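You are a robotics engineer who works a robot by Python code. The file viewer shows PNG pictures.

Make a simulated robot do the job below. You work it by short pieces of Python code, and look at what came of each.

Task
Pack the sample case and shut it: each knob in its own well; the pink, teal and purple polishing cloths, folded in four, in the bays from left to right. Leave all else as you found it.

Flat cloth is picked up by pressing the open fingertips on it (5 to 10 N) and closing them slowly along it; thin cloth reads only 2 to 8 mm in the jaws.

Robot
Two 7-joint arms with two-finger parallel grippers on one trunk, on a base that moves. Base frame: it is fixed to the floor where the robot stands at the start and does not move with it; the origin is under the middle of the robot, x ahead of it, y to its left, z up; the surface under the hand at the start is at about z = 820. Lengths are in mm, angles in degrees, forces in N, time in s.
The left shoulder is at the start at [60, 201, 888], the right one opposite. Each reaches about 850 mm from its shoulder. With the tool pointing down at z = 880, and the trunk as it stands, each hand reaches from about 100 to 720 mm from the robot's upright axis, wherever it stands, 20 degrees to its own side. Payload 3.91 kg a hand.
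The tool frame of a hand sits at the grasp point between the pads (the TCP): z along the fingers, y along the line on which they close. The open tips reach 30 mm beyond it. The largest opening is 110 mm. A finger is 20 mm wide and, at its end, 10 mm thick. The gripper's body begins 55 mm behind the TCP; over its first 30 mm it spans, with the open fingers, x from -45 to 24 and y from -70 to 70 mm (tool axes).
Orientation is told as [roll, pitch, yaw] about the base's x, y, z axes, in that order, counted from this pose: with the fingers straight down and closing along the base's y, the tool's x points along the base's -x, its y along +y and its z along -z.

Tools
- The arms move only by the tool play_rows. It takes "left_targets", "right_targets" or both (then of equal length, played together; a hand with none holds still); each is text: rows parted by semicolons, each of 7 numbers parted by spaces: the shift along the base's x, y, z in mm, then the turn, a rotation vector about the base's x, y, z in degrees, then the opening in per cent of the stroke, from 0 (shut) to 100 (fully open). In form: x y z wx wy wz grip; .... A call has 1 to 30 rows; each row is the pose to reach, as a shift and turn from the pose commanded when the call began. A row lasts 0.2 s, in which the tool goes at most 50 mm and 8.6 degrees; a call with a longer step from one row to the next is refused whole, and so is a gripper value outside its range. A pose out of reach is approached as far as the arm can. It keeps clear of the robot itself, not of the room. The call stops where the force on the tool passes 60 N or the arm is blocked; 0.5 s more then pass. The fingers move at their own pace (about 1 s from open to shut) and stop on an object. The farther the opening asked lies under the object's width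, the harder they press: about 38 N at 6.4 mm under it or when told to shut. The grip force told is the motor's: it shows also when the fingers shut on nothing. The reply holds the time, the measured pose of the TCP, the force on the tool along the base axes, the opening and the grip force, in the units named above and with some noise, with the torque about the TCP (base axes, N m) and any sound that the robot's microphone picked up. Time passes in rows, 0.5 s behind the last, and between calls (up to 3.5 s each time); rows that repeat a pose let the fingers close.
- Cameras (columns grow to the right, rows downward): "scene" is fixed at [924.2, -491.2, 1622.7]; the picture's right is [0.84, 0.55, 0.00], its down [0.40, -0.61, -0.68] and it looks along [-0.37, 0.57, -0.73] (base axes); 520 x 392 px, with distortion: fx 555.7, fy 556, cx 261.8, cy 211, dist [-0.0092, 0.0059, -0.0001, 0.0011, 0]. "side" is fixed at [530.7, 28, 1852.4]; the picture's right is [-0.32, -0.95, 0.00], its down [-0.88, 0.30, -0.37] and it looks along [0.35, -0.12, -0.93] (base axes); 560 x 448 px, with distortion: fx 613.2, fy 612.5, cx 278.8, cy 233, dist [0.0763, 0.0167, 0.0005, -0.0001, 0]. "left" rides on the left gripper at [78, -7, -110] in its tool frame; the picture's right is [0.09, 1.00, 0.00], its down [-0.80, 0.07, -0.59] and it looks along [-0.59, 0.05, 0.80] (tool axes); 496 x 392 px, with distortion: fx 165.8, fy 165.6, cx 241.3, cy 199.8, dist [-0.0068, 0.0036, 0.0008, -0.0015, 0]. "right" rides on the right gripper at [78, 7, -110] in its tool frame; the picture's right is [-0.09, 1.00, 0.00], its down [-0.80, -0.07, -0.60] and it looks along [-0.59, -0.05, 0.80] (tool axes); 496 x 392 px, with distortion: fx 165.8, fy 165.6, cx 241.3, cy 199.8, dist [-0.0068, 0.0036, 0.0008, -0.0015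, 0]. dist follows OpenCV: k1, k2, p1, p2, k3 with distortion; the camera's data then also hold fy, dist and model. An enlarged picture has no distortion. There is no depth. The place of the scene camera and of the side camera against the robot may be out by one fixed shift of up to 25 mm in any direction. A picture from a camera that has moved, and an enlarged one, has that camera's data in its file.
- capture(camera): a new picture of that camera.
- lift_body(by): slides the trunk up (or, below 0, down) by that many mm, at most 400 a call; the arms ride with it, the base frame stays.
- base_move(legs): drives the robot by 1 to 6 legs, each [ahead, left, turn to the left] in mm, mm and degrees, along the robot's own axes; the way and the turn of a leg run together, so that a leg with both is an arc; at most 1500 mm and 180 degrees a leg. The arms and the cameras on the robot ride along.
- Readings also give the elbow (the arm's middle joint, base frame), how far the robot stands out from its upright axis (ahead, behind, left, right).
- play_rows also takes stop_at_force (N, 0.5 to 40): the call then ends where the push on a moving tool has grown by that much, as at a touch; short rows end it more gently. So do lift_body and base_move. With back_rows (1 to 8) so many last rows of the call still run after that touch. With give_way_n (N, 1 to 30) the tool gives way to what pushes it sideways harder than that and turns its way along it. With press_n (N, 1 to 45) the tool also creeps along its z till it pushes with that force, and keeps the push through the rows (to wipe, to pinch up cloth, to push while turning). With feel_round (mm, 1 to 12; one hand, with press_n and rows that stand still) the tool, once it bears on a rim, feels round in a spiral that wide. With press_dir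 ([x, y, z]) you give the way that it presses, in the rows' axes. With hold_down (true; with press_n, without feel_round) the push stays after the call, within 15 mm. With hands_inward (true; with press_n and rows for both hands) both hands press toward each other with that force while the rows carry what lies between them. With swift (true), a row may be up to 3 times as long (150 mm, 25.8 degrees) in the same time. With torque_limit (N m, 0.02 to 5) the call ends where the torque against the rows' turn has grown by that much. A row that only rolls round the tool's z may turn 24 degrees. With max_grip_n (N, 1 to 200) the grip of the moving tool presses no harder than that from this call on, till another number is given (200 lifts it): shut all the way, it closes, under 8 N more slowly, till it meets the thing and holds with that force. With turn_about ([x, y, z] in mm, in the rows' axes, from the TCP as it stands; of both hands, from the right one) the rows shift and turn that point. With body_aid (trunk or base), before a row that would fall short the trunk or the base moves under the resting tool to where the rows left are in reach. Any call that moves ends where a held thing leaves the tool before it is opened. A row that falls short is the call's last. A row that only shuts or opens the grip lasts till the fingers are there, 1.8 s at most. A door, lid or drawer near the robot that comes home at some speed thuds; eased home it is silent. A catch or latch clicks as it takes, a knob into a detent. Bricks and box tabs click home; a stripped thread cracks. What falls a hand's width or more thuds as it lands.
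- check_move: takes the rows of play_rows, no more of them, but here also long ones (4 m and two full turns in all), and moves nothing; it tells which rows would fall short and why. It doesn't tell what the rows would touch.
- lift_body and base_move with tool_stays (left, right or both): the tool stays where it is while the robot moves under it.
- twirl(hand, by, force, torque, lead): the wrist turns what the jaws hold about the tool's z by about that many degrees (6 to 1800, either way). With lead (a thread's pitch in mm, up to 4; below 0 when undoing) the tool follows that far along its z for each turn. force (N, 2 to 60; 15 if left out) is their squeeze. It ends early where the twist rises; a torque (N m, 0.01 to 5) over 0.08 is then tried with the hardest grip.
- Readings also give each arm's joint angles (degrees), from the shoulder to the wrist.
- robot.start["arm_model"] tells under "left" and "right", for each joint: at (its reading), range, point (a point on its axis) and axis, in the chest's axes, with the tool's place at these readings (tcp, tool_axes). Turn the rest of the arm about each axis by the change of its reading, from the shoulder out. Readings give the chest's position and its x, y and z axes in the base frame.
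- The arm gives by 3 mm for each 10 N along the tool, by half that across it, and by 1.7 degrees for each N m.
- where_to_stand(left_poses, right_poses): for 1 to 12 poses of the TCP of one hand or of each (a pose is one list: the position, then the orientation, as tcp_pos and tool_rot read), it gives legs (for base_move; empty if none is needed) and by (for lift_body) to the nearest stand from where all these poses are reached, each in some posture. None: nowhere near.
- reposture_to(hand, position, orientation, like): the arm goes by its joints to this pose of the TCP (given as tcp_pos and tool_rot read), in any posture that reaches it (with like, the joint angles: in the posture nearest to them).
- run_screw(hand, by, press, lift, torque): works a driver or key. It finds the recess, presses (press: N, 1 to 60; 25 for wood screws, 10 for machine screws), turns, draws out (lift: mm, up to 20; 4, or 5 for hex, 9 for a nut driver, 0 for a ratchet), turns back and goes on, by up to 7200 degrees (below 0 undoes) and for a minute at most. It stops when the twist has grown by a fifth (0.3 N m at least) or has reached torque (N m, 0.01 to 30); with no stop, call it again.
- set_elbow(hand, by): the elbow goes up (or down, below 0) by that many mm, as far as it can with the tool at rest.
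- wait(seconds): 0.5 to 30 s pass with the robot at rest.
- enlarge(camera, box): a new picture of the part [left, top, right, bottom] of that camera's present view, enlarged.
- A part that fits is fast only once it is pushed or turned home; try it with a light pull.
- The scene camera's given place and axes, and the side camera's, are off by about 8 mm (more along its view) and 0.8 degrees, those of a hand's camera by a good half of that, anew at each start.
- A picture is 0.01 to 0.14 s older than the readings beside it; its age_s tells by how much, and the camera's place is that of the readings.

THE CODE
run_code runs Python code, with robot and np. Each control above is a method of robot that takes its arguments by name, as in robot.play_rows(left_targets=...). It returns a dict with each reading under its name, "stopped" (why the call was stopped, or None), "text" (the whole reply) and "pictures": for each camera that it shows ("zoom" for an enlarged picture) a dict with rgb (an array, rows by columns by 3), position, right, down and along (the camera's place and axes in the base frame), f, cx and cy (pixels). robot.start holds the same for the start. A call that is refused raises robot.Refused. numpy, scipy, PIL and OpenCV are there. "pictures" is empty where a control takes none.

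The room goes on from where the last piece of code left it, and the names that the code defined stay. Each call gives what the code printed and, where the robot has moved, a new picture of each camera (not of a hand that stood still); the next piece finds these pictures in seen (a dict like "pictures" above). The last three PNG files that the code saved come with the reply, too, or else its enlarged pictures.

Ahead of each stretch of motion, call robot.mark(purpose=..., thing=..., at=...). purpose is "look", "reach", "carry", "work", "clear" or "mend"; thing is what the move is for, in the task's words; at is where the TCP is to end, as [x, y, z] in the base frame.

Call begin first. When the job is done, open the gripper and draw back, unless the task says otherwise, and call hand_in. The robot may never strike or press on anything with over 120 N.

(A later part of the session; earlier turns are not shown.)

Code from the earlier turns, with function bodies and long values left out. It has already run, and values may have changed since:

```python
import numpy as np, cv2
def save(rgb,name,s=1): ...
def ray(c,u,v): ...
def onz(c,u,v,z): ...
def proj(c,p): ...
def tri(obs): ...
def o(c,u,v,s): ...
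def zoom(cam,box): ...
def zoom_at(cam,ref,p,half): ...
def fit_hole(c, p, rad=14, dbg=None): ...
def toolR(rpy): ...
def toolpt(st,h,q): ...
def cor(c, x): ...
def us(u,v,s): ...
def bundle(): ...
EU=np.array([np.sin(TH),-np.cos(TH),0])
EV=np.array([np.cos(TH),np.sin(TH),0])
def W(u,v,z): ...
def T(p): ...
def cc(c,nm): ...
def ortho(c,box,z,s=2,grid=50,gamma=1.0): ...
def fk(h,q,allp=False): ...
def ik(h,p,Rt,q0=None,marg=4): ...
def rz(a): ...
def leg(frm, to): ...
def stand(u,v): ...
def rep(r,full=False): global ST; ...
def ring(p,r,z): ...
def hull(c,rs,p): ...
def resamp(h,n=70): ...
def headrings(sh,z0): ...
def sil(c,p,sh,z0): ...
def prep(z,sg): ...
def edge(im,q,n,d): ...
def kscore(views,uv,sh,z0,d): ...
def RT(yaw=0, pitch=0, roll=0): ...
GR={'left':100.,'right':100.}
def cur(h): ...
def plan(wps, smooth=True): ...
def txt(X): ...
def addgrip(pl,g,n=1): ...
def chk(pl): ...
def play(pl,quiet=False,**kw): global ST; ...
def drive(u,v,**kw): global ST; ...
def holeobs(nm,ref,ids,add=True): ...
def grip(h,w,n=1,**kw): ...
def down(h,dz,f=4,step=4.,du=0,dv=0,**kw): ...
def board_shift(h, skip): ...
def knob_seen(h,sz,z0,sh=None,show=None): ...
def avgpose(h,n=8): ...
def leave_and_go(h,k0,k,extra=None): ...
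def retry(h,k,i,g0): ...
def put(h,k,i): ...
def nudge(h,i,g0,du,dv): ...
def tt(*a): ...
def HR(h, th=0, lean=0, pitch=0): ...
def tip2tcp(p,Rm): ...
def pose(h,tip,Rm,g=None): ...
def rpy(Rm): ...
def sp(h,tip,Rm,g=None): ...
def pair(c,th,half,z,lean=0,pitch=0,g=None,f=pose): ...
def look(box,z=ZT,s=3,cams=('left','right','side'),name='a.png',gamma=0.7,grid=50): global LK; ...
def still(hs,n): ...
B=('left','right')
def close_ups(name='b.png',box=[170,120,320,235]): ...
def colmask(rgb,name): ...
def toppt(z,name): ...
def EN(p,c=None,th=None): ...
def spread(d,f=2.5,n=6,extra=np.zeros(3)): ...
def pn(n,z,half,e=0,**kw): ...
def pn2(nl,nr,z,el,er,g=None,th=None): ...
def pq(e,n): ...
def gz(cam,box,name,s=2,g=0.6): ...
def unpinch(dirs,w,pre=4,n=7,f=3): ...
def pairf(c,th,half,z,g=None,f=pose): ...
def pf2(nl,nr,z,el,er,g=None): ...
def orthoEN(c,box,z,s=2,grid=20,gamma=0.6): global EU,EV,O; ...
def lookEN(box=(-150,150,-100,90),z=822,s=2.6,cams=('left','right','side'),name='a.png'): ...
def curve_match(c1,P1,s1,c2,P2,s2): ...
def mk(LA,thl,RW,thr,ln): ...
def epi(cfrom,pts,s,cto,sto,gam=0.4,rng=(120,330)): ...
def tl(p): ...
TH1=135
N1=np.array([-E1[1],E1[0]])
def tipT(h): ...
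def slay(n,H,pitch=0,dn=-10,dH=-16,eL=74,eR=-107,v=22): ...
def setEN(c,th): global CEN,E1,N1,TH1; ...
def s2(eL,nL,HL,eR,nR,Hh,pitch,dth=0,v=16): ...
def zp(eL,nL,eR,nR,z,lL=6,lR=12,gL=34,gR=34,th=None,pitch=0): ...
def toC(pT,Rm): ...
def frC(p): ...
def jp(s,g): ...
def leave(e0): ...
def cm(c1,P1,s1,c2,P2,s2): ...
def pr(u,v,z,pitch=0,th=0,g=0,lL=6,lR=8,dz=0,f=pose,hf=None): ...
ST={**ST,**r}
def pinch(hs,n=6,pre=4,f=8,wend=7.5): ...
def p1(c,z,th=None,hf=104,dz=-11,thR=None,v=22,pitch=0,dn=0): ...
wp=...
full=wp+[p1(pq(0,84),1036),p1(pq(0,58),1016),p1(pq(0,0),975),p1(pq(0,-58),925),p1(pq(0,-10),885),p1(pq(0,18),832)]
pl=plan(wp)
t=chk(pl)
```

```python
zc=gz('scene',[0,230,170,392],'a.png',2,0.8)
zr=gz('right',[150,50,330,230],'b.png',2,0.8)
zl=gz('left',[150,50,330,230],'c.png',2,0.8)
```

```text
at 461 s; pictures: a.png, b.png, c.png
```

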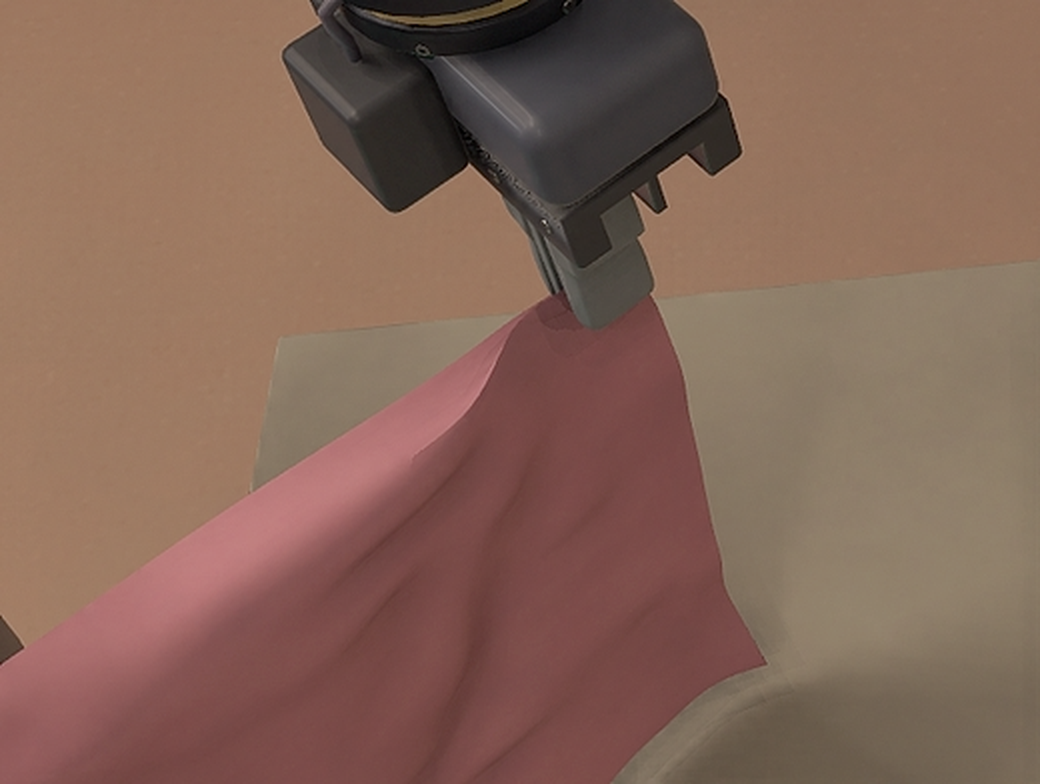

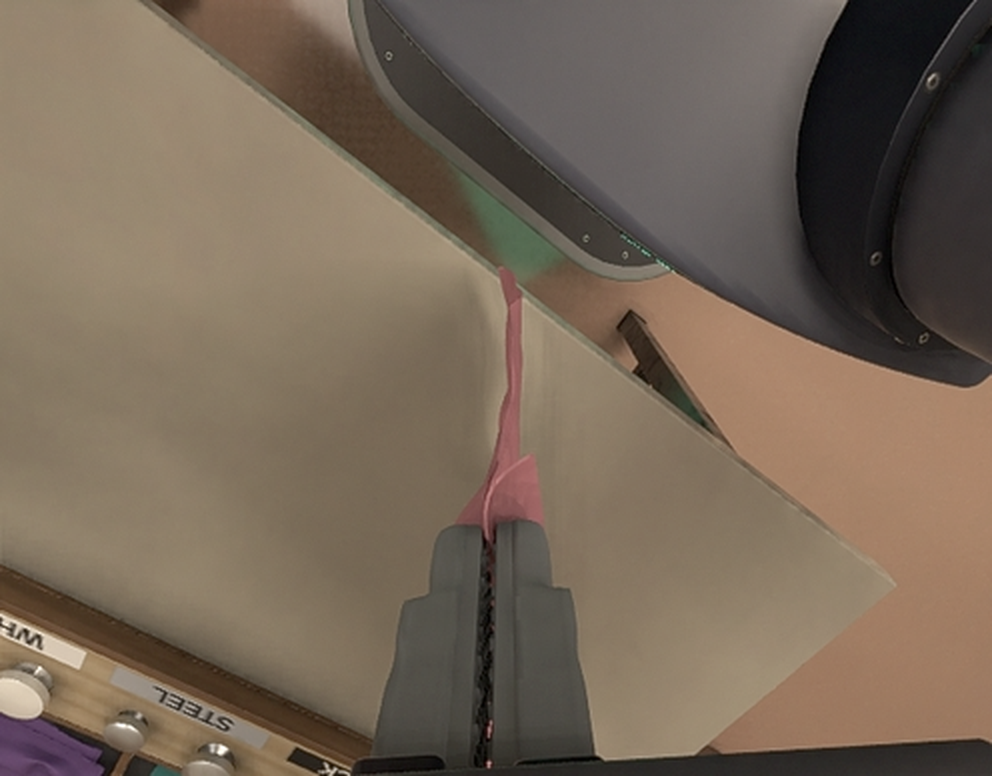

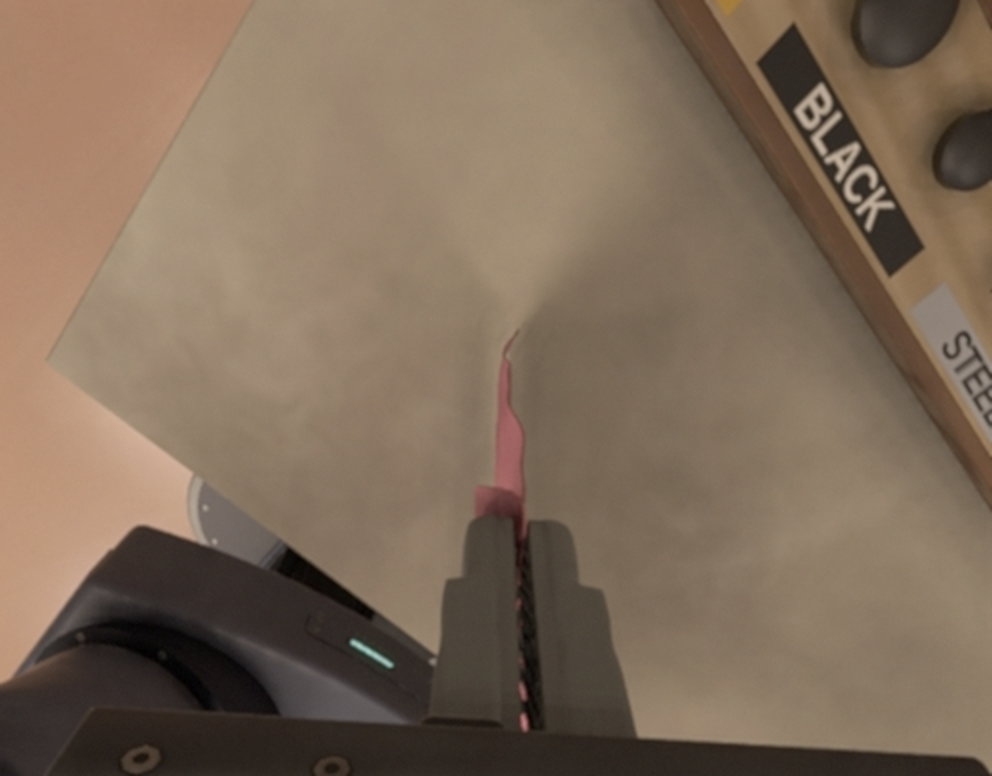

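```python
cs=cc(zc,'scene'); cl=cc(zl,'left'); cr=cc(zr,'right')
p,e=tri([o(cl,519,328,2),o(cs,766,663,2)]); print(EN(p),e)
print([EN(onz(*o(cr,502,268,2),z)) for z in (830,840,850)])
print(EN(W(*tipT('left'))),EN(W(*tipT('right'))))
for q in [(700,692),(660,732),(615,780)]: print([EN(onz(*o(cs,*q,2),z)) for z in (830,840,850)])
```

```text
[109.6  83.6 827. ] [0.9, 0.9]
[array([-124. ,   90.4,  830. ]), array([-125.4,   90.6,  840. ]), array([-126.9,   90.7,  850. ])]
[ 104.8   88.1 1042.2] [-101.7   89.3 1058.3]
[array([ 88.9,  88.8, 830. ]), array([ 87.2,  83.5, 840. ]), array([ 85.5,  78.3, 850. ])]
[array([ 72. ,  87.1, 830. ]), array([ 70.5,  81.8, 840. ]), array([ 68.9,  76.5, 850. ])]
[array([ 52.7,  84.4, 830. ]), array([ 51.4,  79.1, 840. ]), array([ 50.2,  73.9, 850. ])]
at 461 s; pictures: none, as the robot has not moved
```

```python
robot.mark(purpose='work',thing='pink polishing cloth',at=W(*pq(0,18),862).tolist())
pl=plan([p1(pq(0,64),1047,dz=-14,v=14),p1(pq(0,32),1024,dz=-13,v=18),p1(pq(0,-14),982,dz=-12,v=20),p1(pq(0,-58),936,dz=-10,v=20)])
print(chk(pl)); play(pl)
lookEN((-150,150,-100,110),s=2.4,cams=('left','right','side','scene'))
```

```text
every row is in reach
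t=464.2 stop=None
 left T=[270.7 266.1 959. ] rot=[-0.1, 0.1, -100.4] F=[-0.1, -0.5, -0.1] w=1.9 g=33.7
 right T=[404.5 106.9 967.9] rot=[0.0, -0.1, 79.8] F=[-0.5, 0.9, -0.2] w=1.7 g=37.9
  >> left joints allow a turn about the tool's z of: [90.0, -330.0] | right joints allow a turn about the tool's z of: [250.0, -180.0]
at 464 s; pictures: scene, right, left, side, a.png
```

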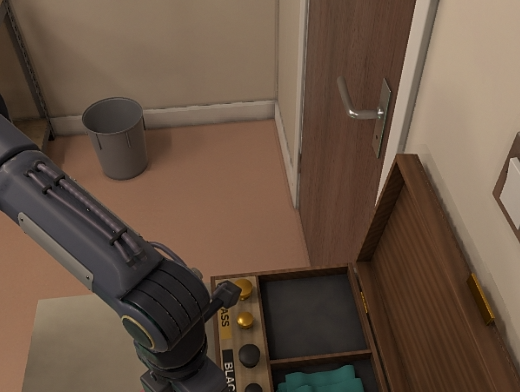

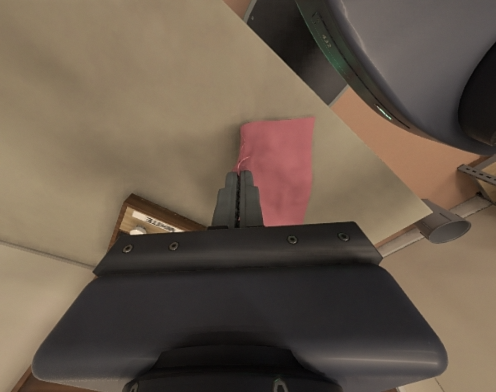

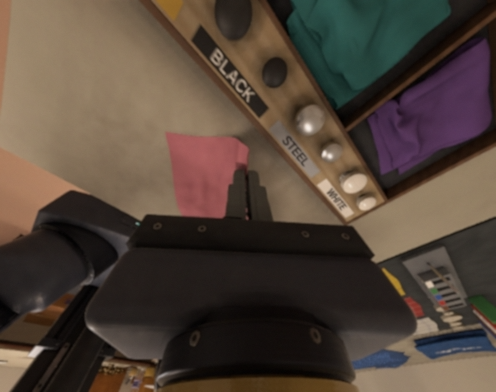

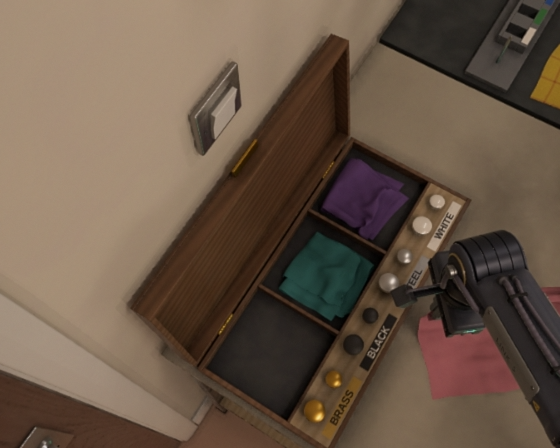

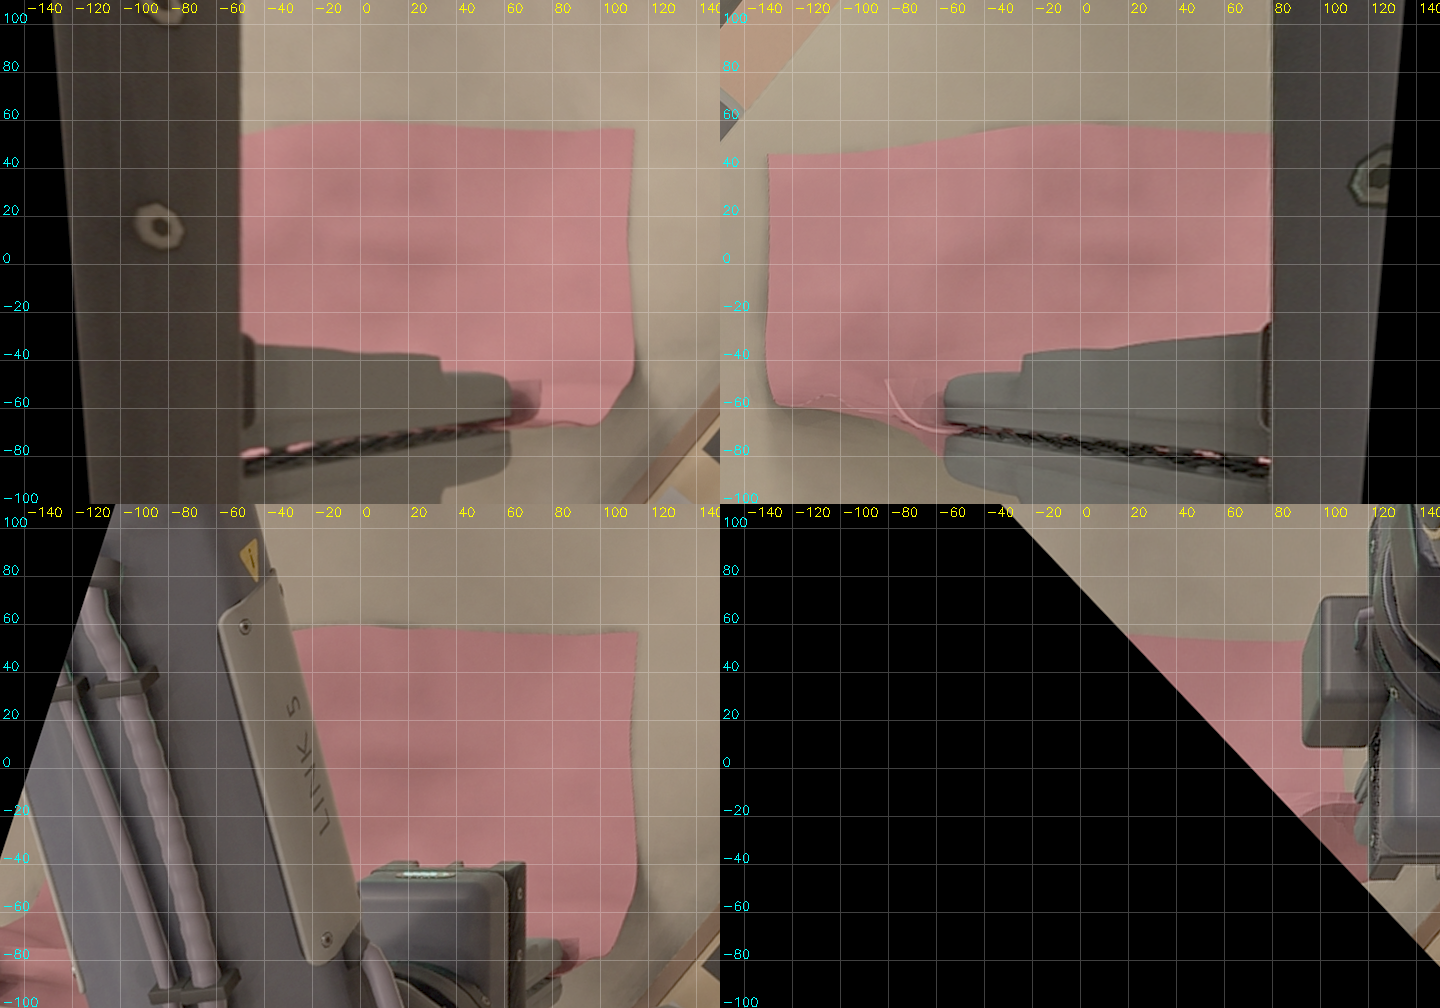

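```python
def s3(eL,nL,HL,eR,nR,Hh,th,v=16):
    return dict(left=pose('left',(*pq(eL,nL),820+HL),HR('left',th),0),right=pose('right',(*pq(eR,nR),820+Hh),HR('right',th),0),v=v)
pl=plan([s3(102,-52,92,-106,-55,100,-49),s3(99,-26,66,-109,-32,72,-48),s3(97,-6,42,-111,-12,46,-47),s3(96,5,22,-112,-1,24,-47,v=13),s3(96,8,10,-112,2,10,-47,v=9)])
print(chk(pl)); play(pl)
lookEN((-150,150,-100,90),s=2.4,cams=('left','right','side','scene'))
close_ups('b.png',[150,100,330,235])
```

```text
every row is in reach
t=467.2 stop=None
 left T=[221.5 220.7 860.1] rot=[0.5, -0.3, -96.9] F=[-0.3, -2.2, 1.3] w=1.9 g=34.3
 right T=[362.4  63.1 859.3] rot=[0.2, 0.0, 82.9] F=[-0.6, 1.0, 0.7] w=1.7 g=38.0
  >> left joints allow a turn about the tool's z of: [100.0, -330.0] | right joints allow a turn about the tool's z of: [240.0, -220.0]
at 467 s; pictures: scene, right, left, side, a.png, b.png
```

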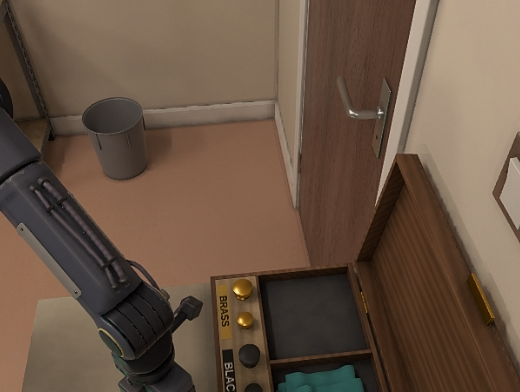

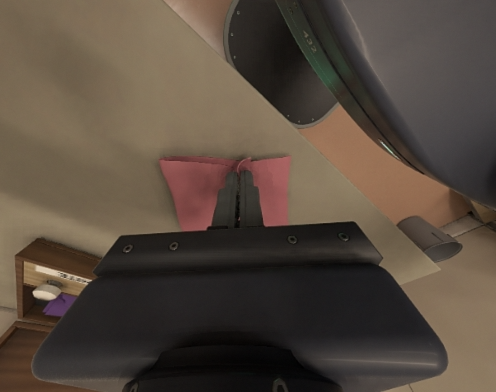

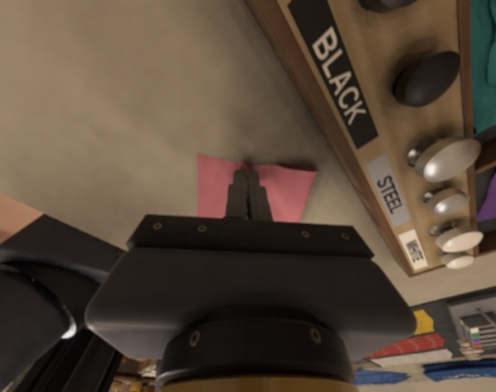

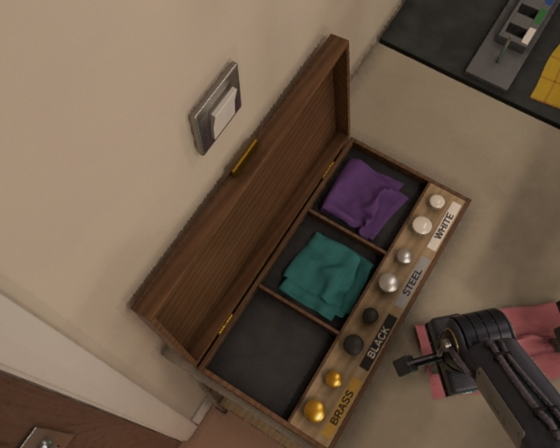

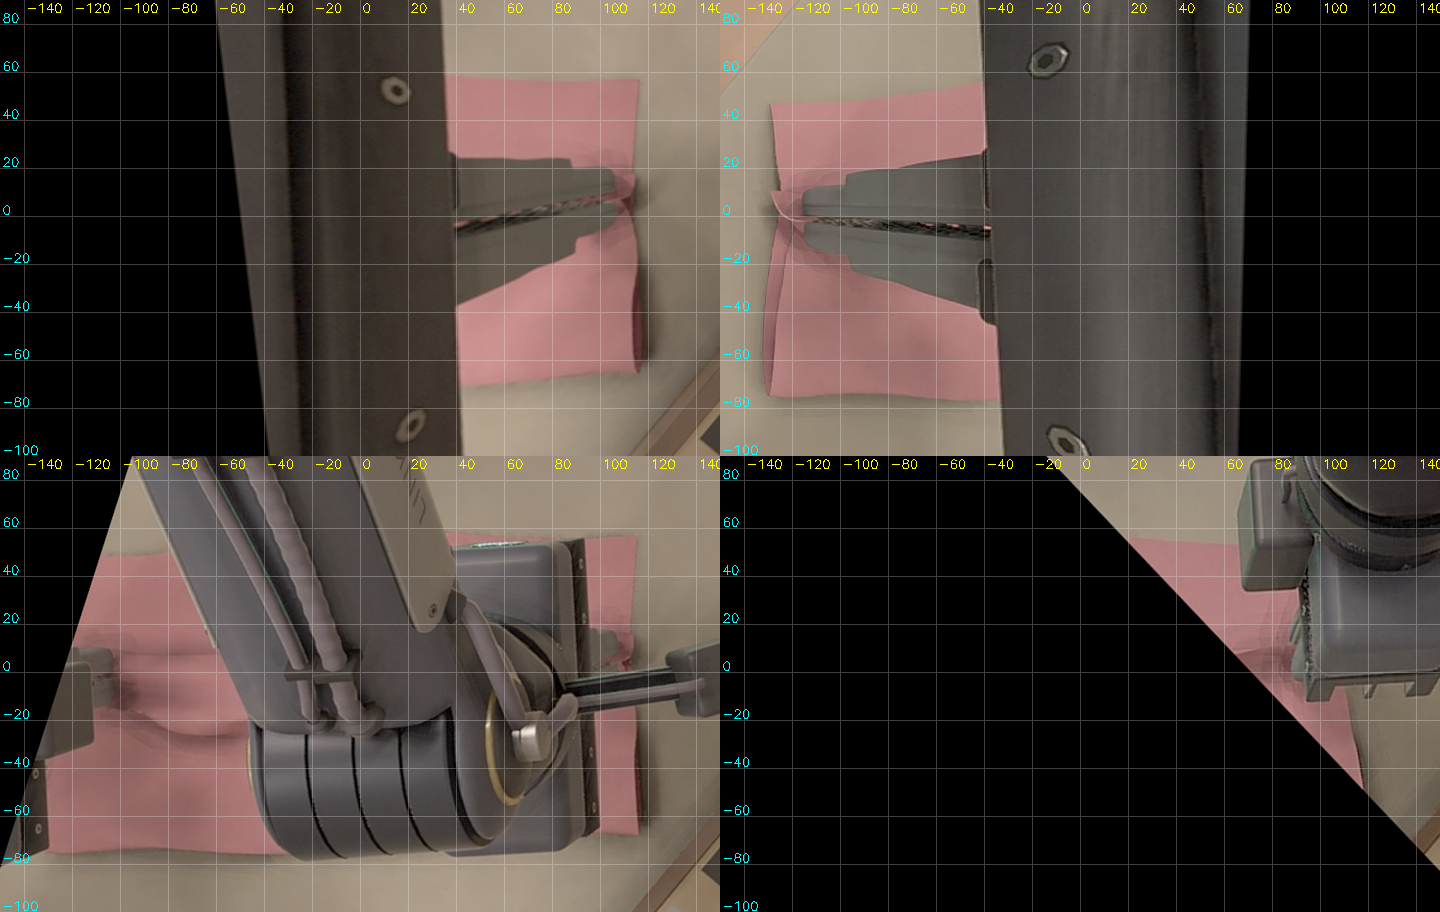

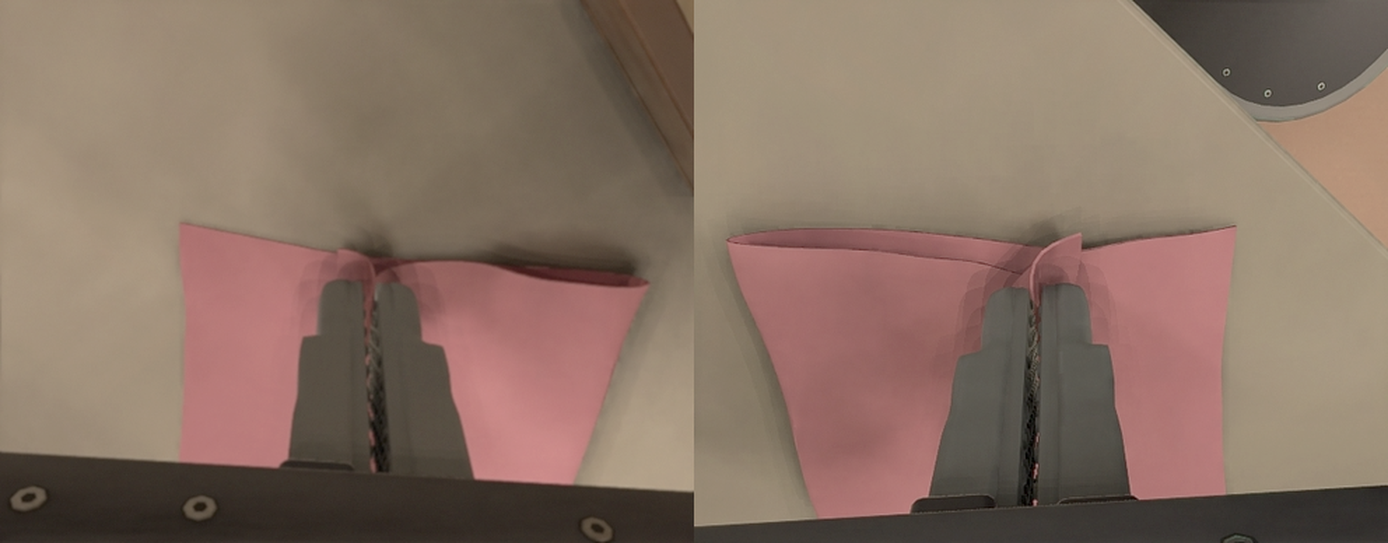

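```python
robot.mark(purpose='clear',thing='pink polishing cloth',at=W(*pq(-8,20),852).tolist())
dN=np.array([np.cos(np.radians(223)),np.sin(np.radians(223))])
unpinch({'left':tuple(dN),'right':tuple(dN)},{'left':34,'right':24},pre=4,n=7,f=3)
a=EN(np.array(ST['left_tcp_pos'])); b=EN(np.array(ST['right_tcp_pos'])); print(a,b)
TZ=42
pl=plan([dict(left=pose('left',(*pq(a[0],a[1]),845),HR('left',-47),34),right=pose('right',(*pq(b[0],b[1]),845),HR('right',-47),25),v=12),
         dict(left=pose('left',(*pq(a[0]-20,a[1]+10),885),HR('left',-30),35),right=pose('right',(*pq(b[0],-10),885),HR('right',-28,2),30),v=26),
         dict(left=pose('left',(*pq(-10,45),888),HR('left',15,3),36),right=pose('right',(*pq(-108,-56),880),HR('right',20,7),35),v=30),
         dict(**zp(-101,32,-101,-57,858,4,8,36,36),v=26)])
t=chk(pl); print(t)
if 'every row' in t:
    robot.mark(purpose='reach',thing='pink polishing cloth',at=W(*pq(-101,-12),853).tolist())
    play(pl)
    lookEN((-150,150,-100,90),s=2.4,cams=('left','right','side','scene'))
    close_ups('b.png',[150,100,330,235])
```

```text
t=470.0 stop=None
 left T=[210.9 209.5 853.1] rot=[0.3, -0.3, -96.9] F=[-0.6, 0.5, 1.0] w=34.0 g=0.1
 right T=[355.   56.8 852.1] rot=[0.1, 0.3, 82.7] F=[0.1, 0.4, 3.3] w=23.7 g=0.8
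  >> left joints allow a turn about the tool's z of: [100.0, -330.0] | right joints allow a turn about the tool's z of: [230.0, -230.0]
[ 97.7  23.9 853.1] [-111.9   11.7  852.1]
every row is in reach
t=473.9 stop=None
 left T=[330.1  49.3 886.2] rot=[0.0, -3.7, -8.2] F=[0.8, 0.9, -0.8] w=35.8 g=0.1
 right T=[404.6 109.  887. ] rot=[0.0, -8.2, 172.3] F=[-0.6, 0.0, -0.2] w=35.8 g=0.0
  >> left joints allow a turn about the tool's z of: [160.0, -150.0] | right joints allow a turn about the tool's z of: [150.0, -120.0]
at 474 s; pictures: scene, right, left, side, a.png, b.png
```

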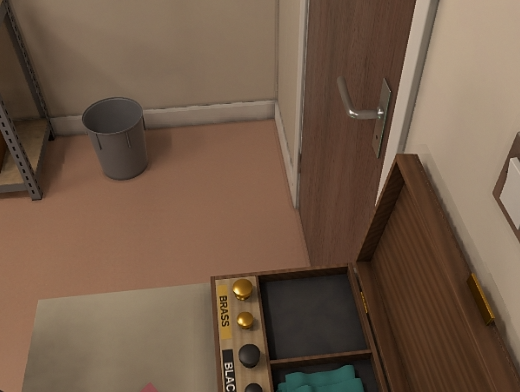

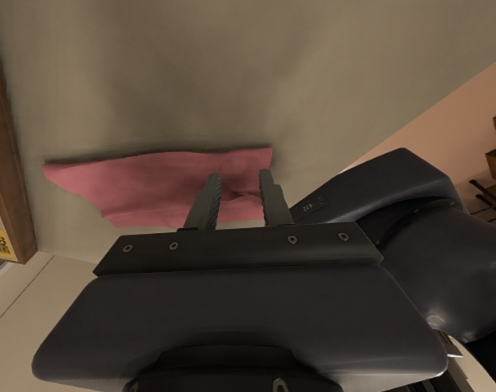

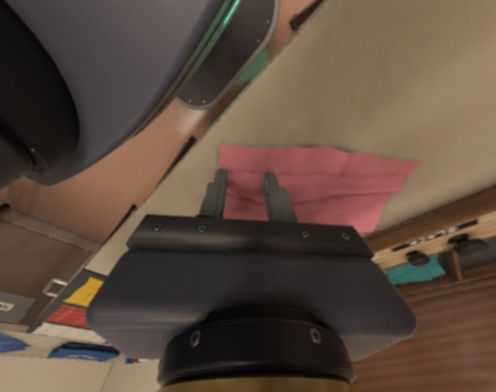

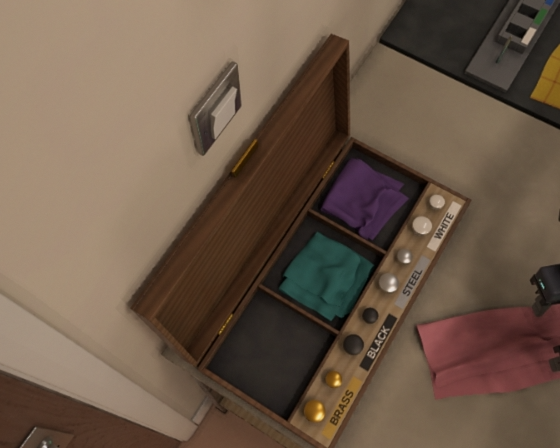

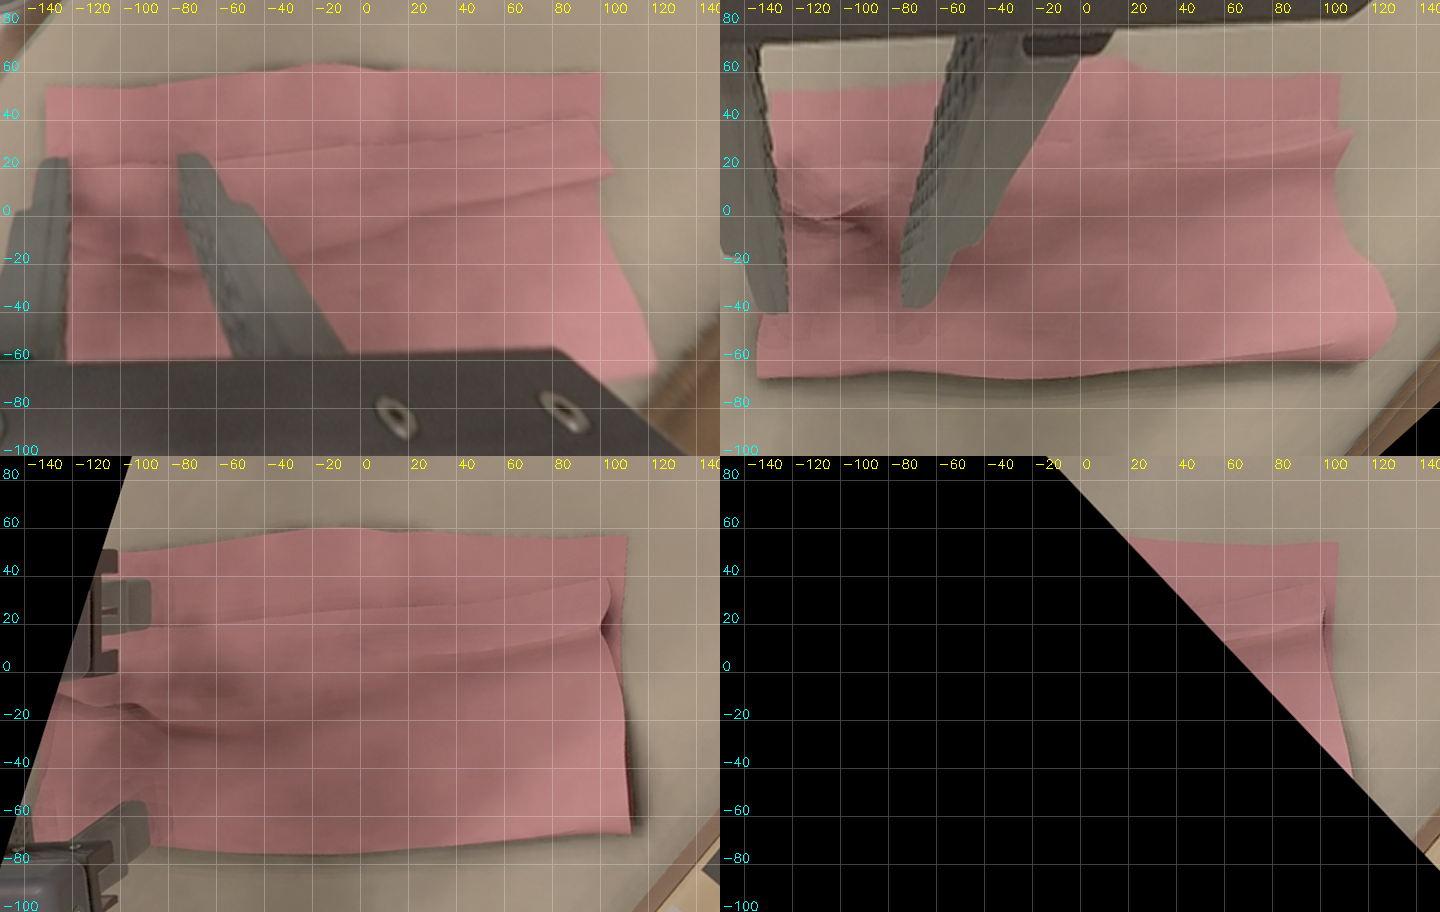

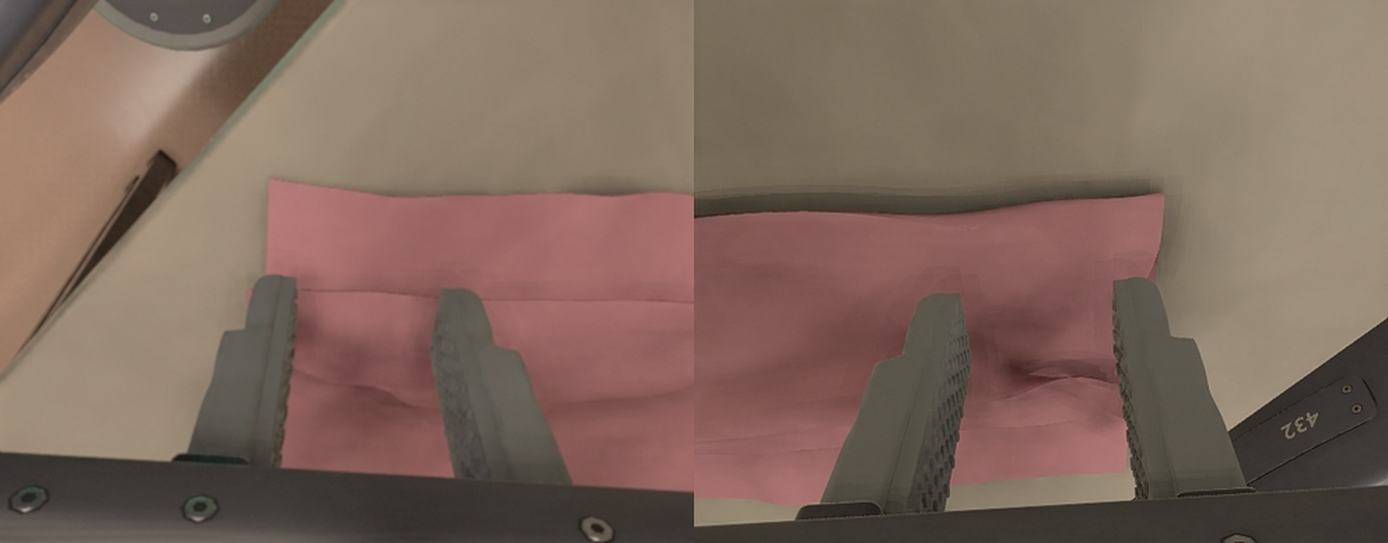

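```python
zl=gz('left',[205,135,315,222],'a.png',2.2,0.9)
zr=gz('right',[190,138,290,228],'b.png',2.2,0.9)
zs=gz('side',[490,295,560,395],'c.png',2,0.9)
```

```text
at 474 s; pictures: a.png, b.png, c.png
```

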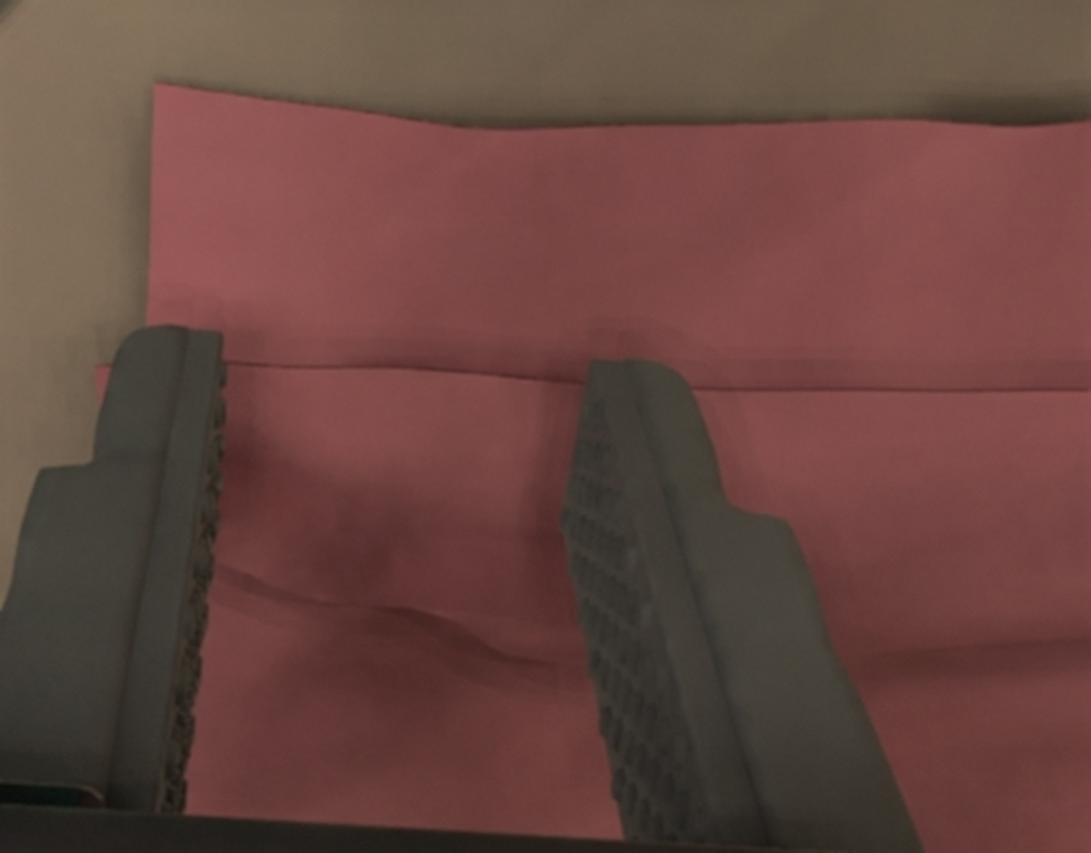

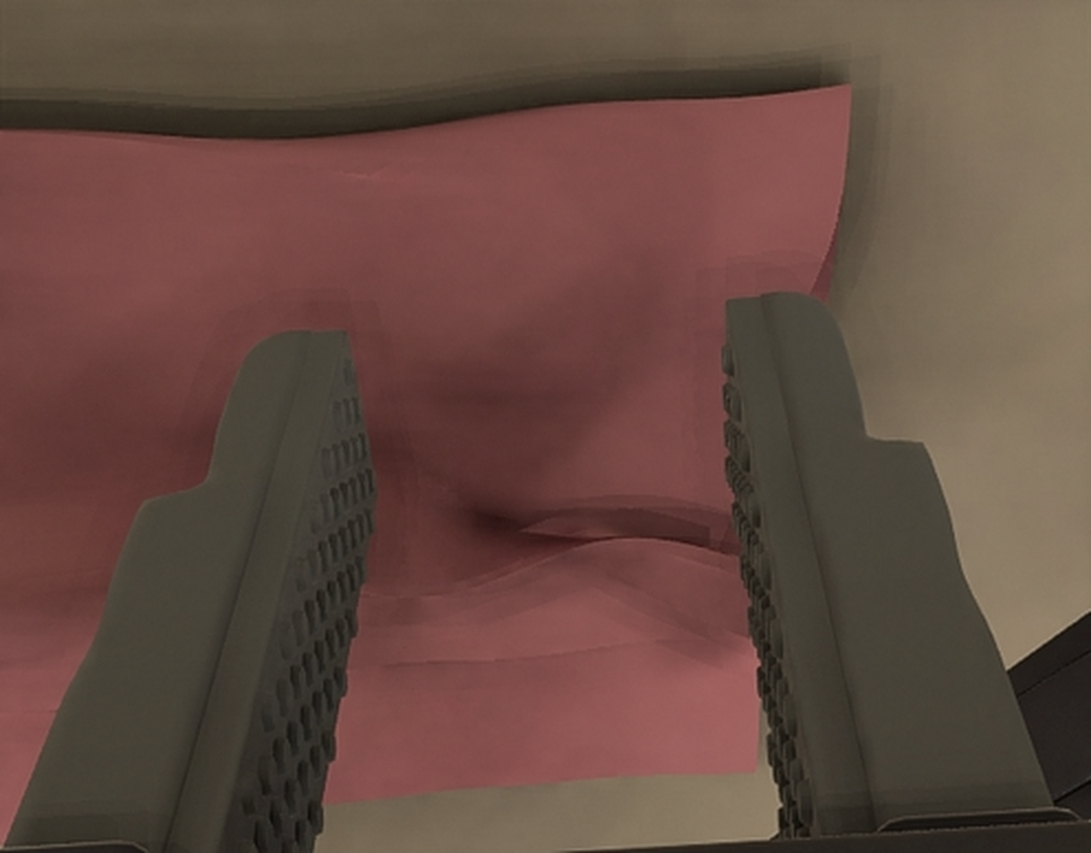

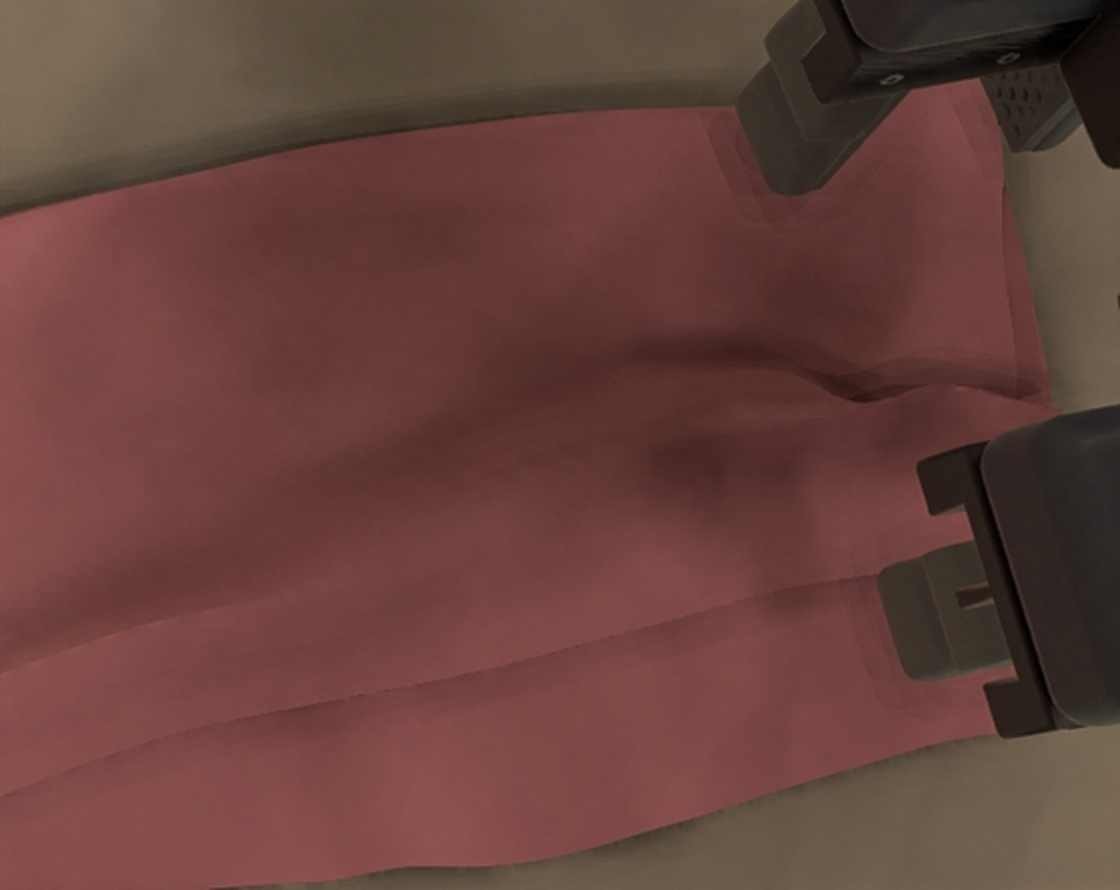

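```python
for lL,lR in [(2,9),(3,10),(3,12),(4,13)]:
    pl=plan([dict(**zp(-102.5,19,-105,-52,841,lL,lR,37,37),v=12),dict(**zp(-102.5,19,-105,-52,828,lL,lR,37,37),v=8)])
    t=chk(pl); print(lL,lR,t[:120])
    if 'every row' in t: break
if 'every row' in t:
    play(pl,quiet=True)
    robot.mark(purpose='work',thing='pink polishing cloth',at=W(*pq(-102.5,32),852).tolist())
    d=EU*N1[0]+EV*N1[1]
    play({'left':np.array([[0,0,0,0,0,0,GR['left']]]*4+[[*(d*13*(i+1)/4),0,0,0,GR['left']] for i in range(4)],float),'right':np.array([[0,0,0,0,0,0,GR['right']]]*8,float)},press_n=3,press_dir=[0,0,-1])
    for h in B: print(h,cur(h)[1].T@np.array(ST[h+'_ft_torque']))
    close_ups('a.png',[170,105,320,225])
    lookEN((-150,150,-100,90),s=2.4,cams=('left','side'),name='b.png')
```

```text
2 9 every row is in reach
  >> left joints allow a turn about the tool's z of: [150.0, -140.0] | right joints allow a turn about the tool's z of: [140.0, -120.0]
t=478.2 stop=None
 left T=[333.8  50.6 851. ] rot=[0.0, -2.5, -7.7] F=[1.2, 0.4, 5.2] w=35.8 g=0.1
 right T=[401.  108.4 854.6] rot=[0.0, -9.3, 171.7] F=[0.5, 0.6, 1.0] w=36.8 g=0.2
  >> left joints allow a turn about the tool's z of: [160.0, -150.0] | right joints allow a turn about the tool's z of: [150.0, -120.0]
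left [ 0.00765942 -0.02115953  0.00967511]
right [-0.00891496  0.04102459 -0.0289397 ]
at 478 s; pictures: scene, right, left, side, a.png, b.png
```

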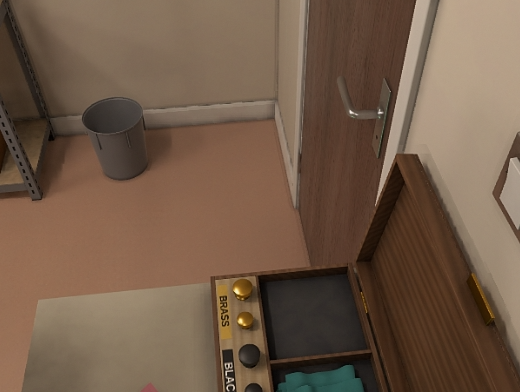

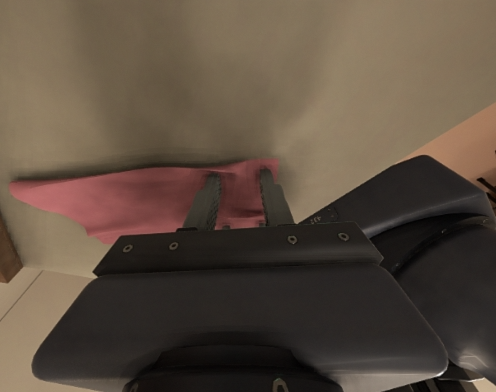

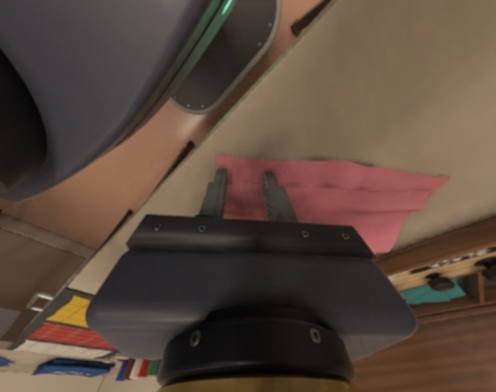

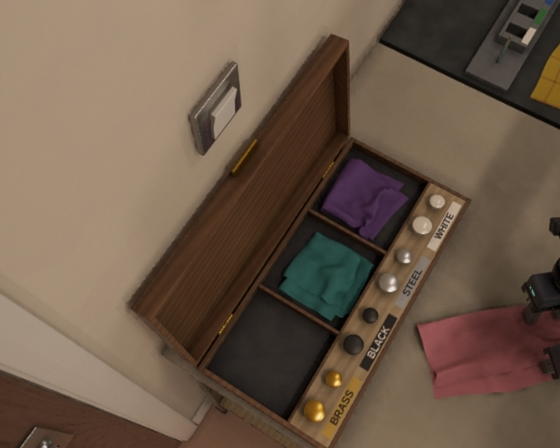

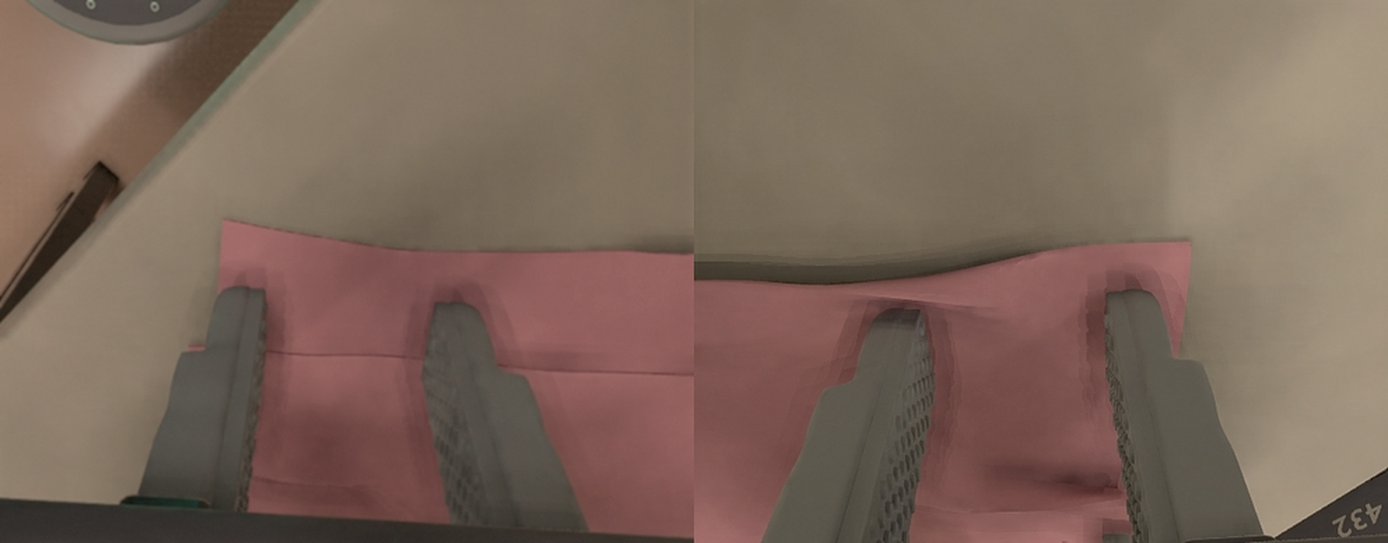

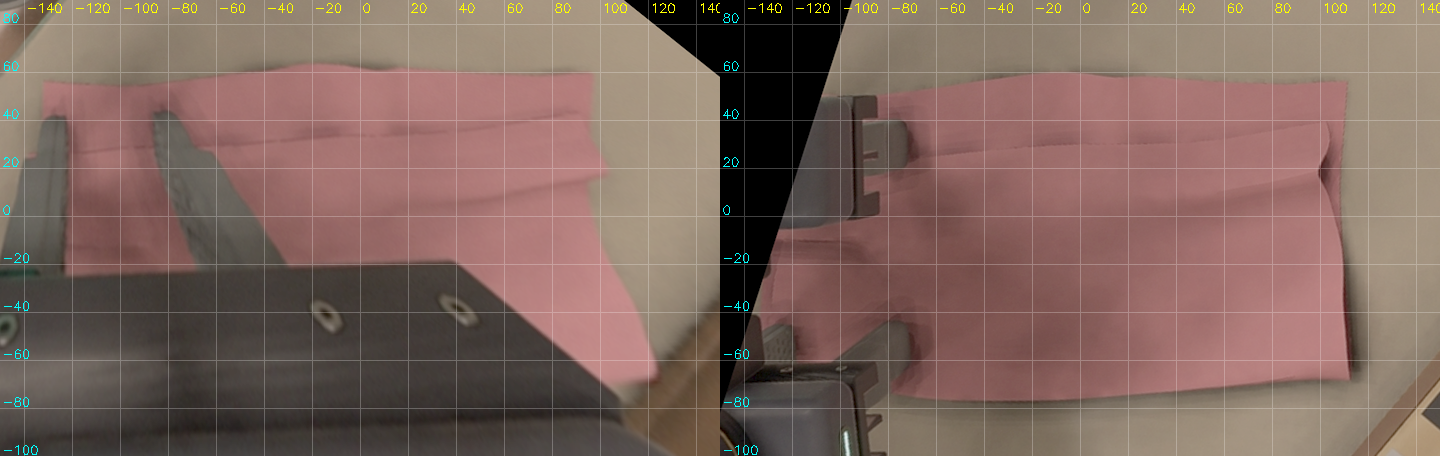

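```python
robot.mark(purpose='reach',thing='pink polishing cloth',at=W(*pq(-102.5,22),852).tolist())
pl=plan([dict(left=pose('left',(*pq(-102.5,31),829),HR('left',TZ,3),37),v=6),dict(left=pose('left',(*pq(-102.5,22.5),829),HR('left',TZ,3),37),v=8)],smooth=False)
print(chk(pl)); play(pl,quiet=True)
print(EN(W(*tipT('left'))),EN(W(*tipT('right'))))
pinch(B,n=9,pre=5,f=8,wend=7.5)
close_ups('a.png',[190,120,300,207])
```

```text
every row is in reach
  >> left joints allow a turn about the tool's z of: [150.0, -140.0]
[-102.2   24.1  827.4] [-102.2  -51.9  824.9]
  >> left joints allow a turn about the tool's z of: [160.0, -140.0] | right joints allow a turn about the tool's z of: [140.0, -120.0]
  >> left joints allow a turn about the tool's z of: [160.0, -140.0] | right joints allow a turn about the tool's z of: [140.0, -120.0]
t=490.7 stop=None
 left T=[338.3  56.8 852.1] rot=[-0.1, -3.0, -8.5] F=[0.0, 0.2, 9.6] w=2.2 g=33.0
 right T=[401.  108.5 854.3] rot=[-0.1, -9.1, 172.1] F=[-0.9, -1.1, 7.9] w=4.0 g=11.0
at 491 s; pictures: scene, right, left, side, a.png
```

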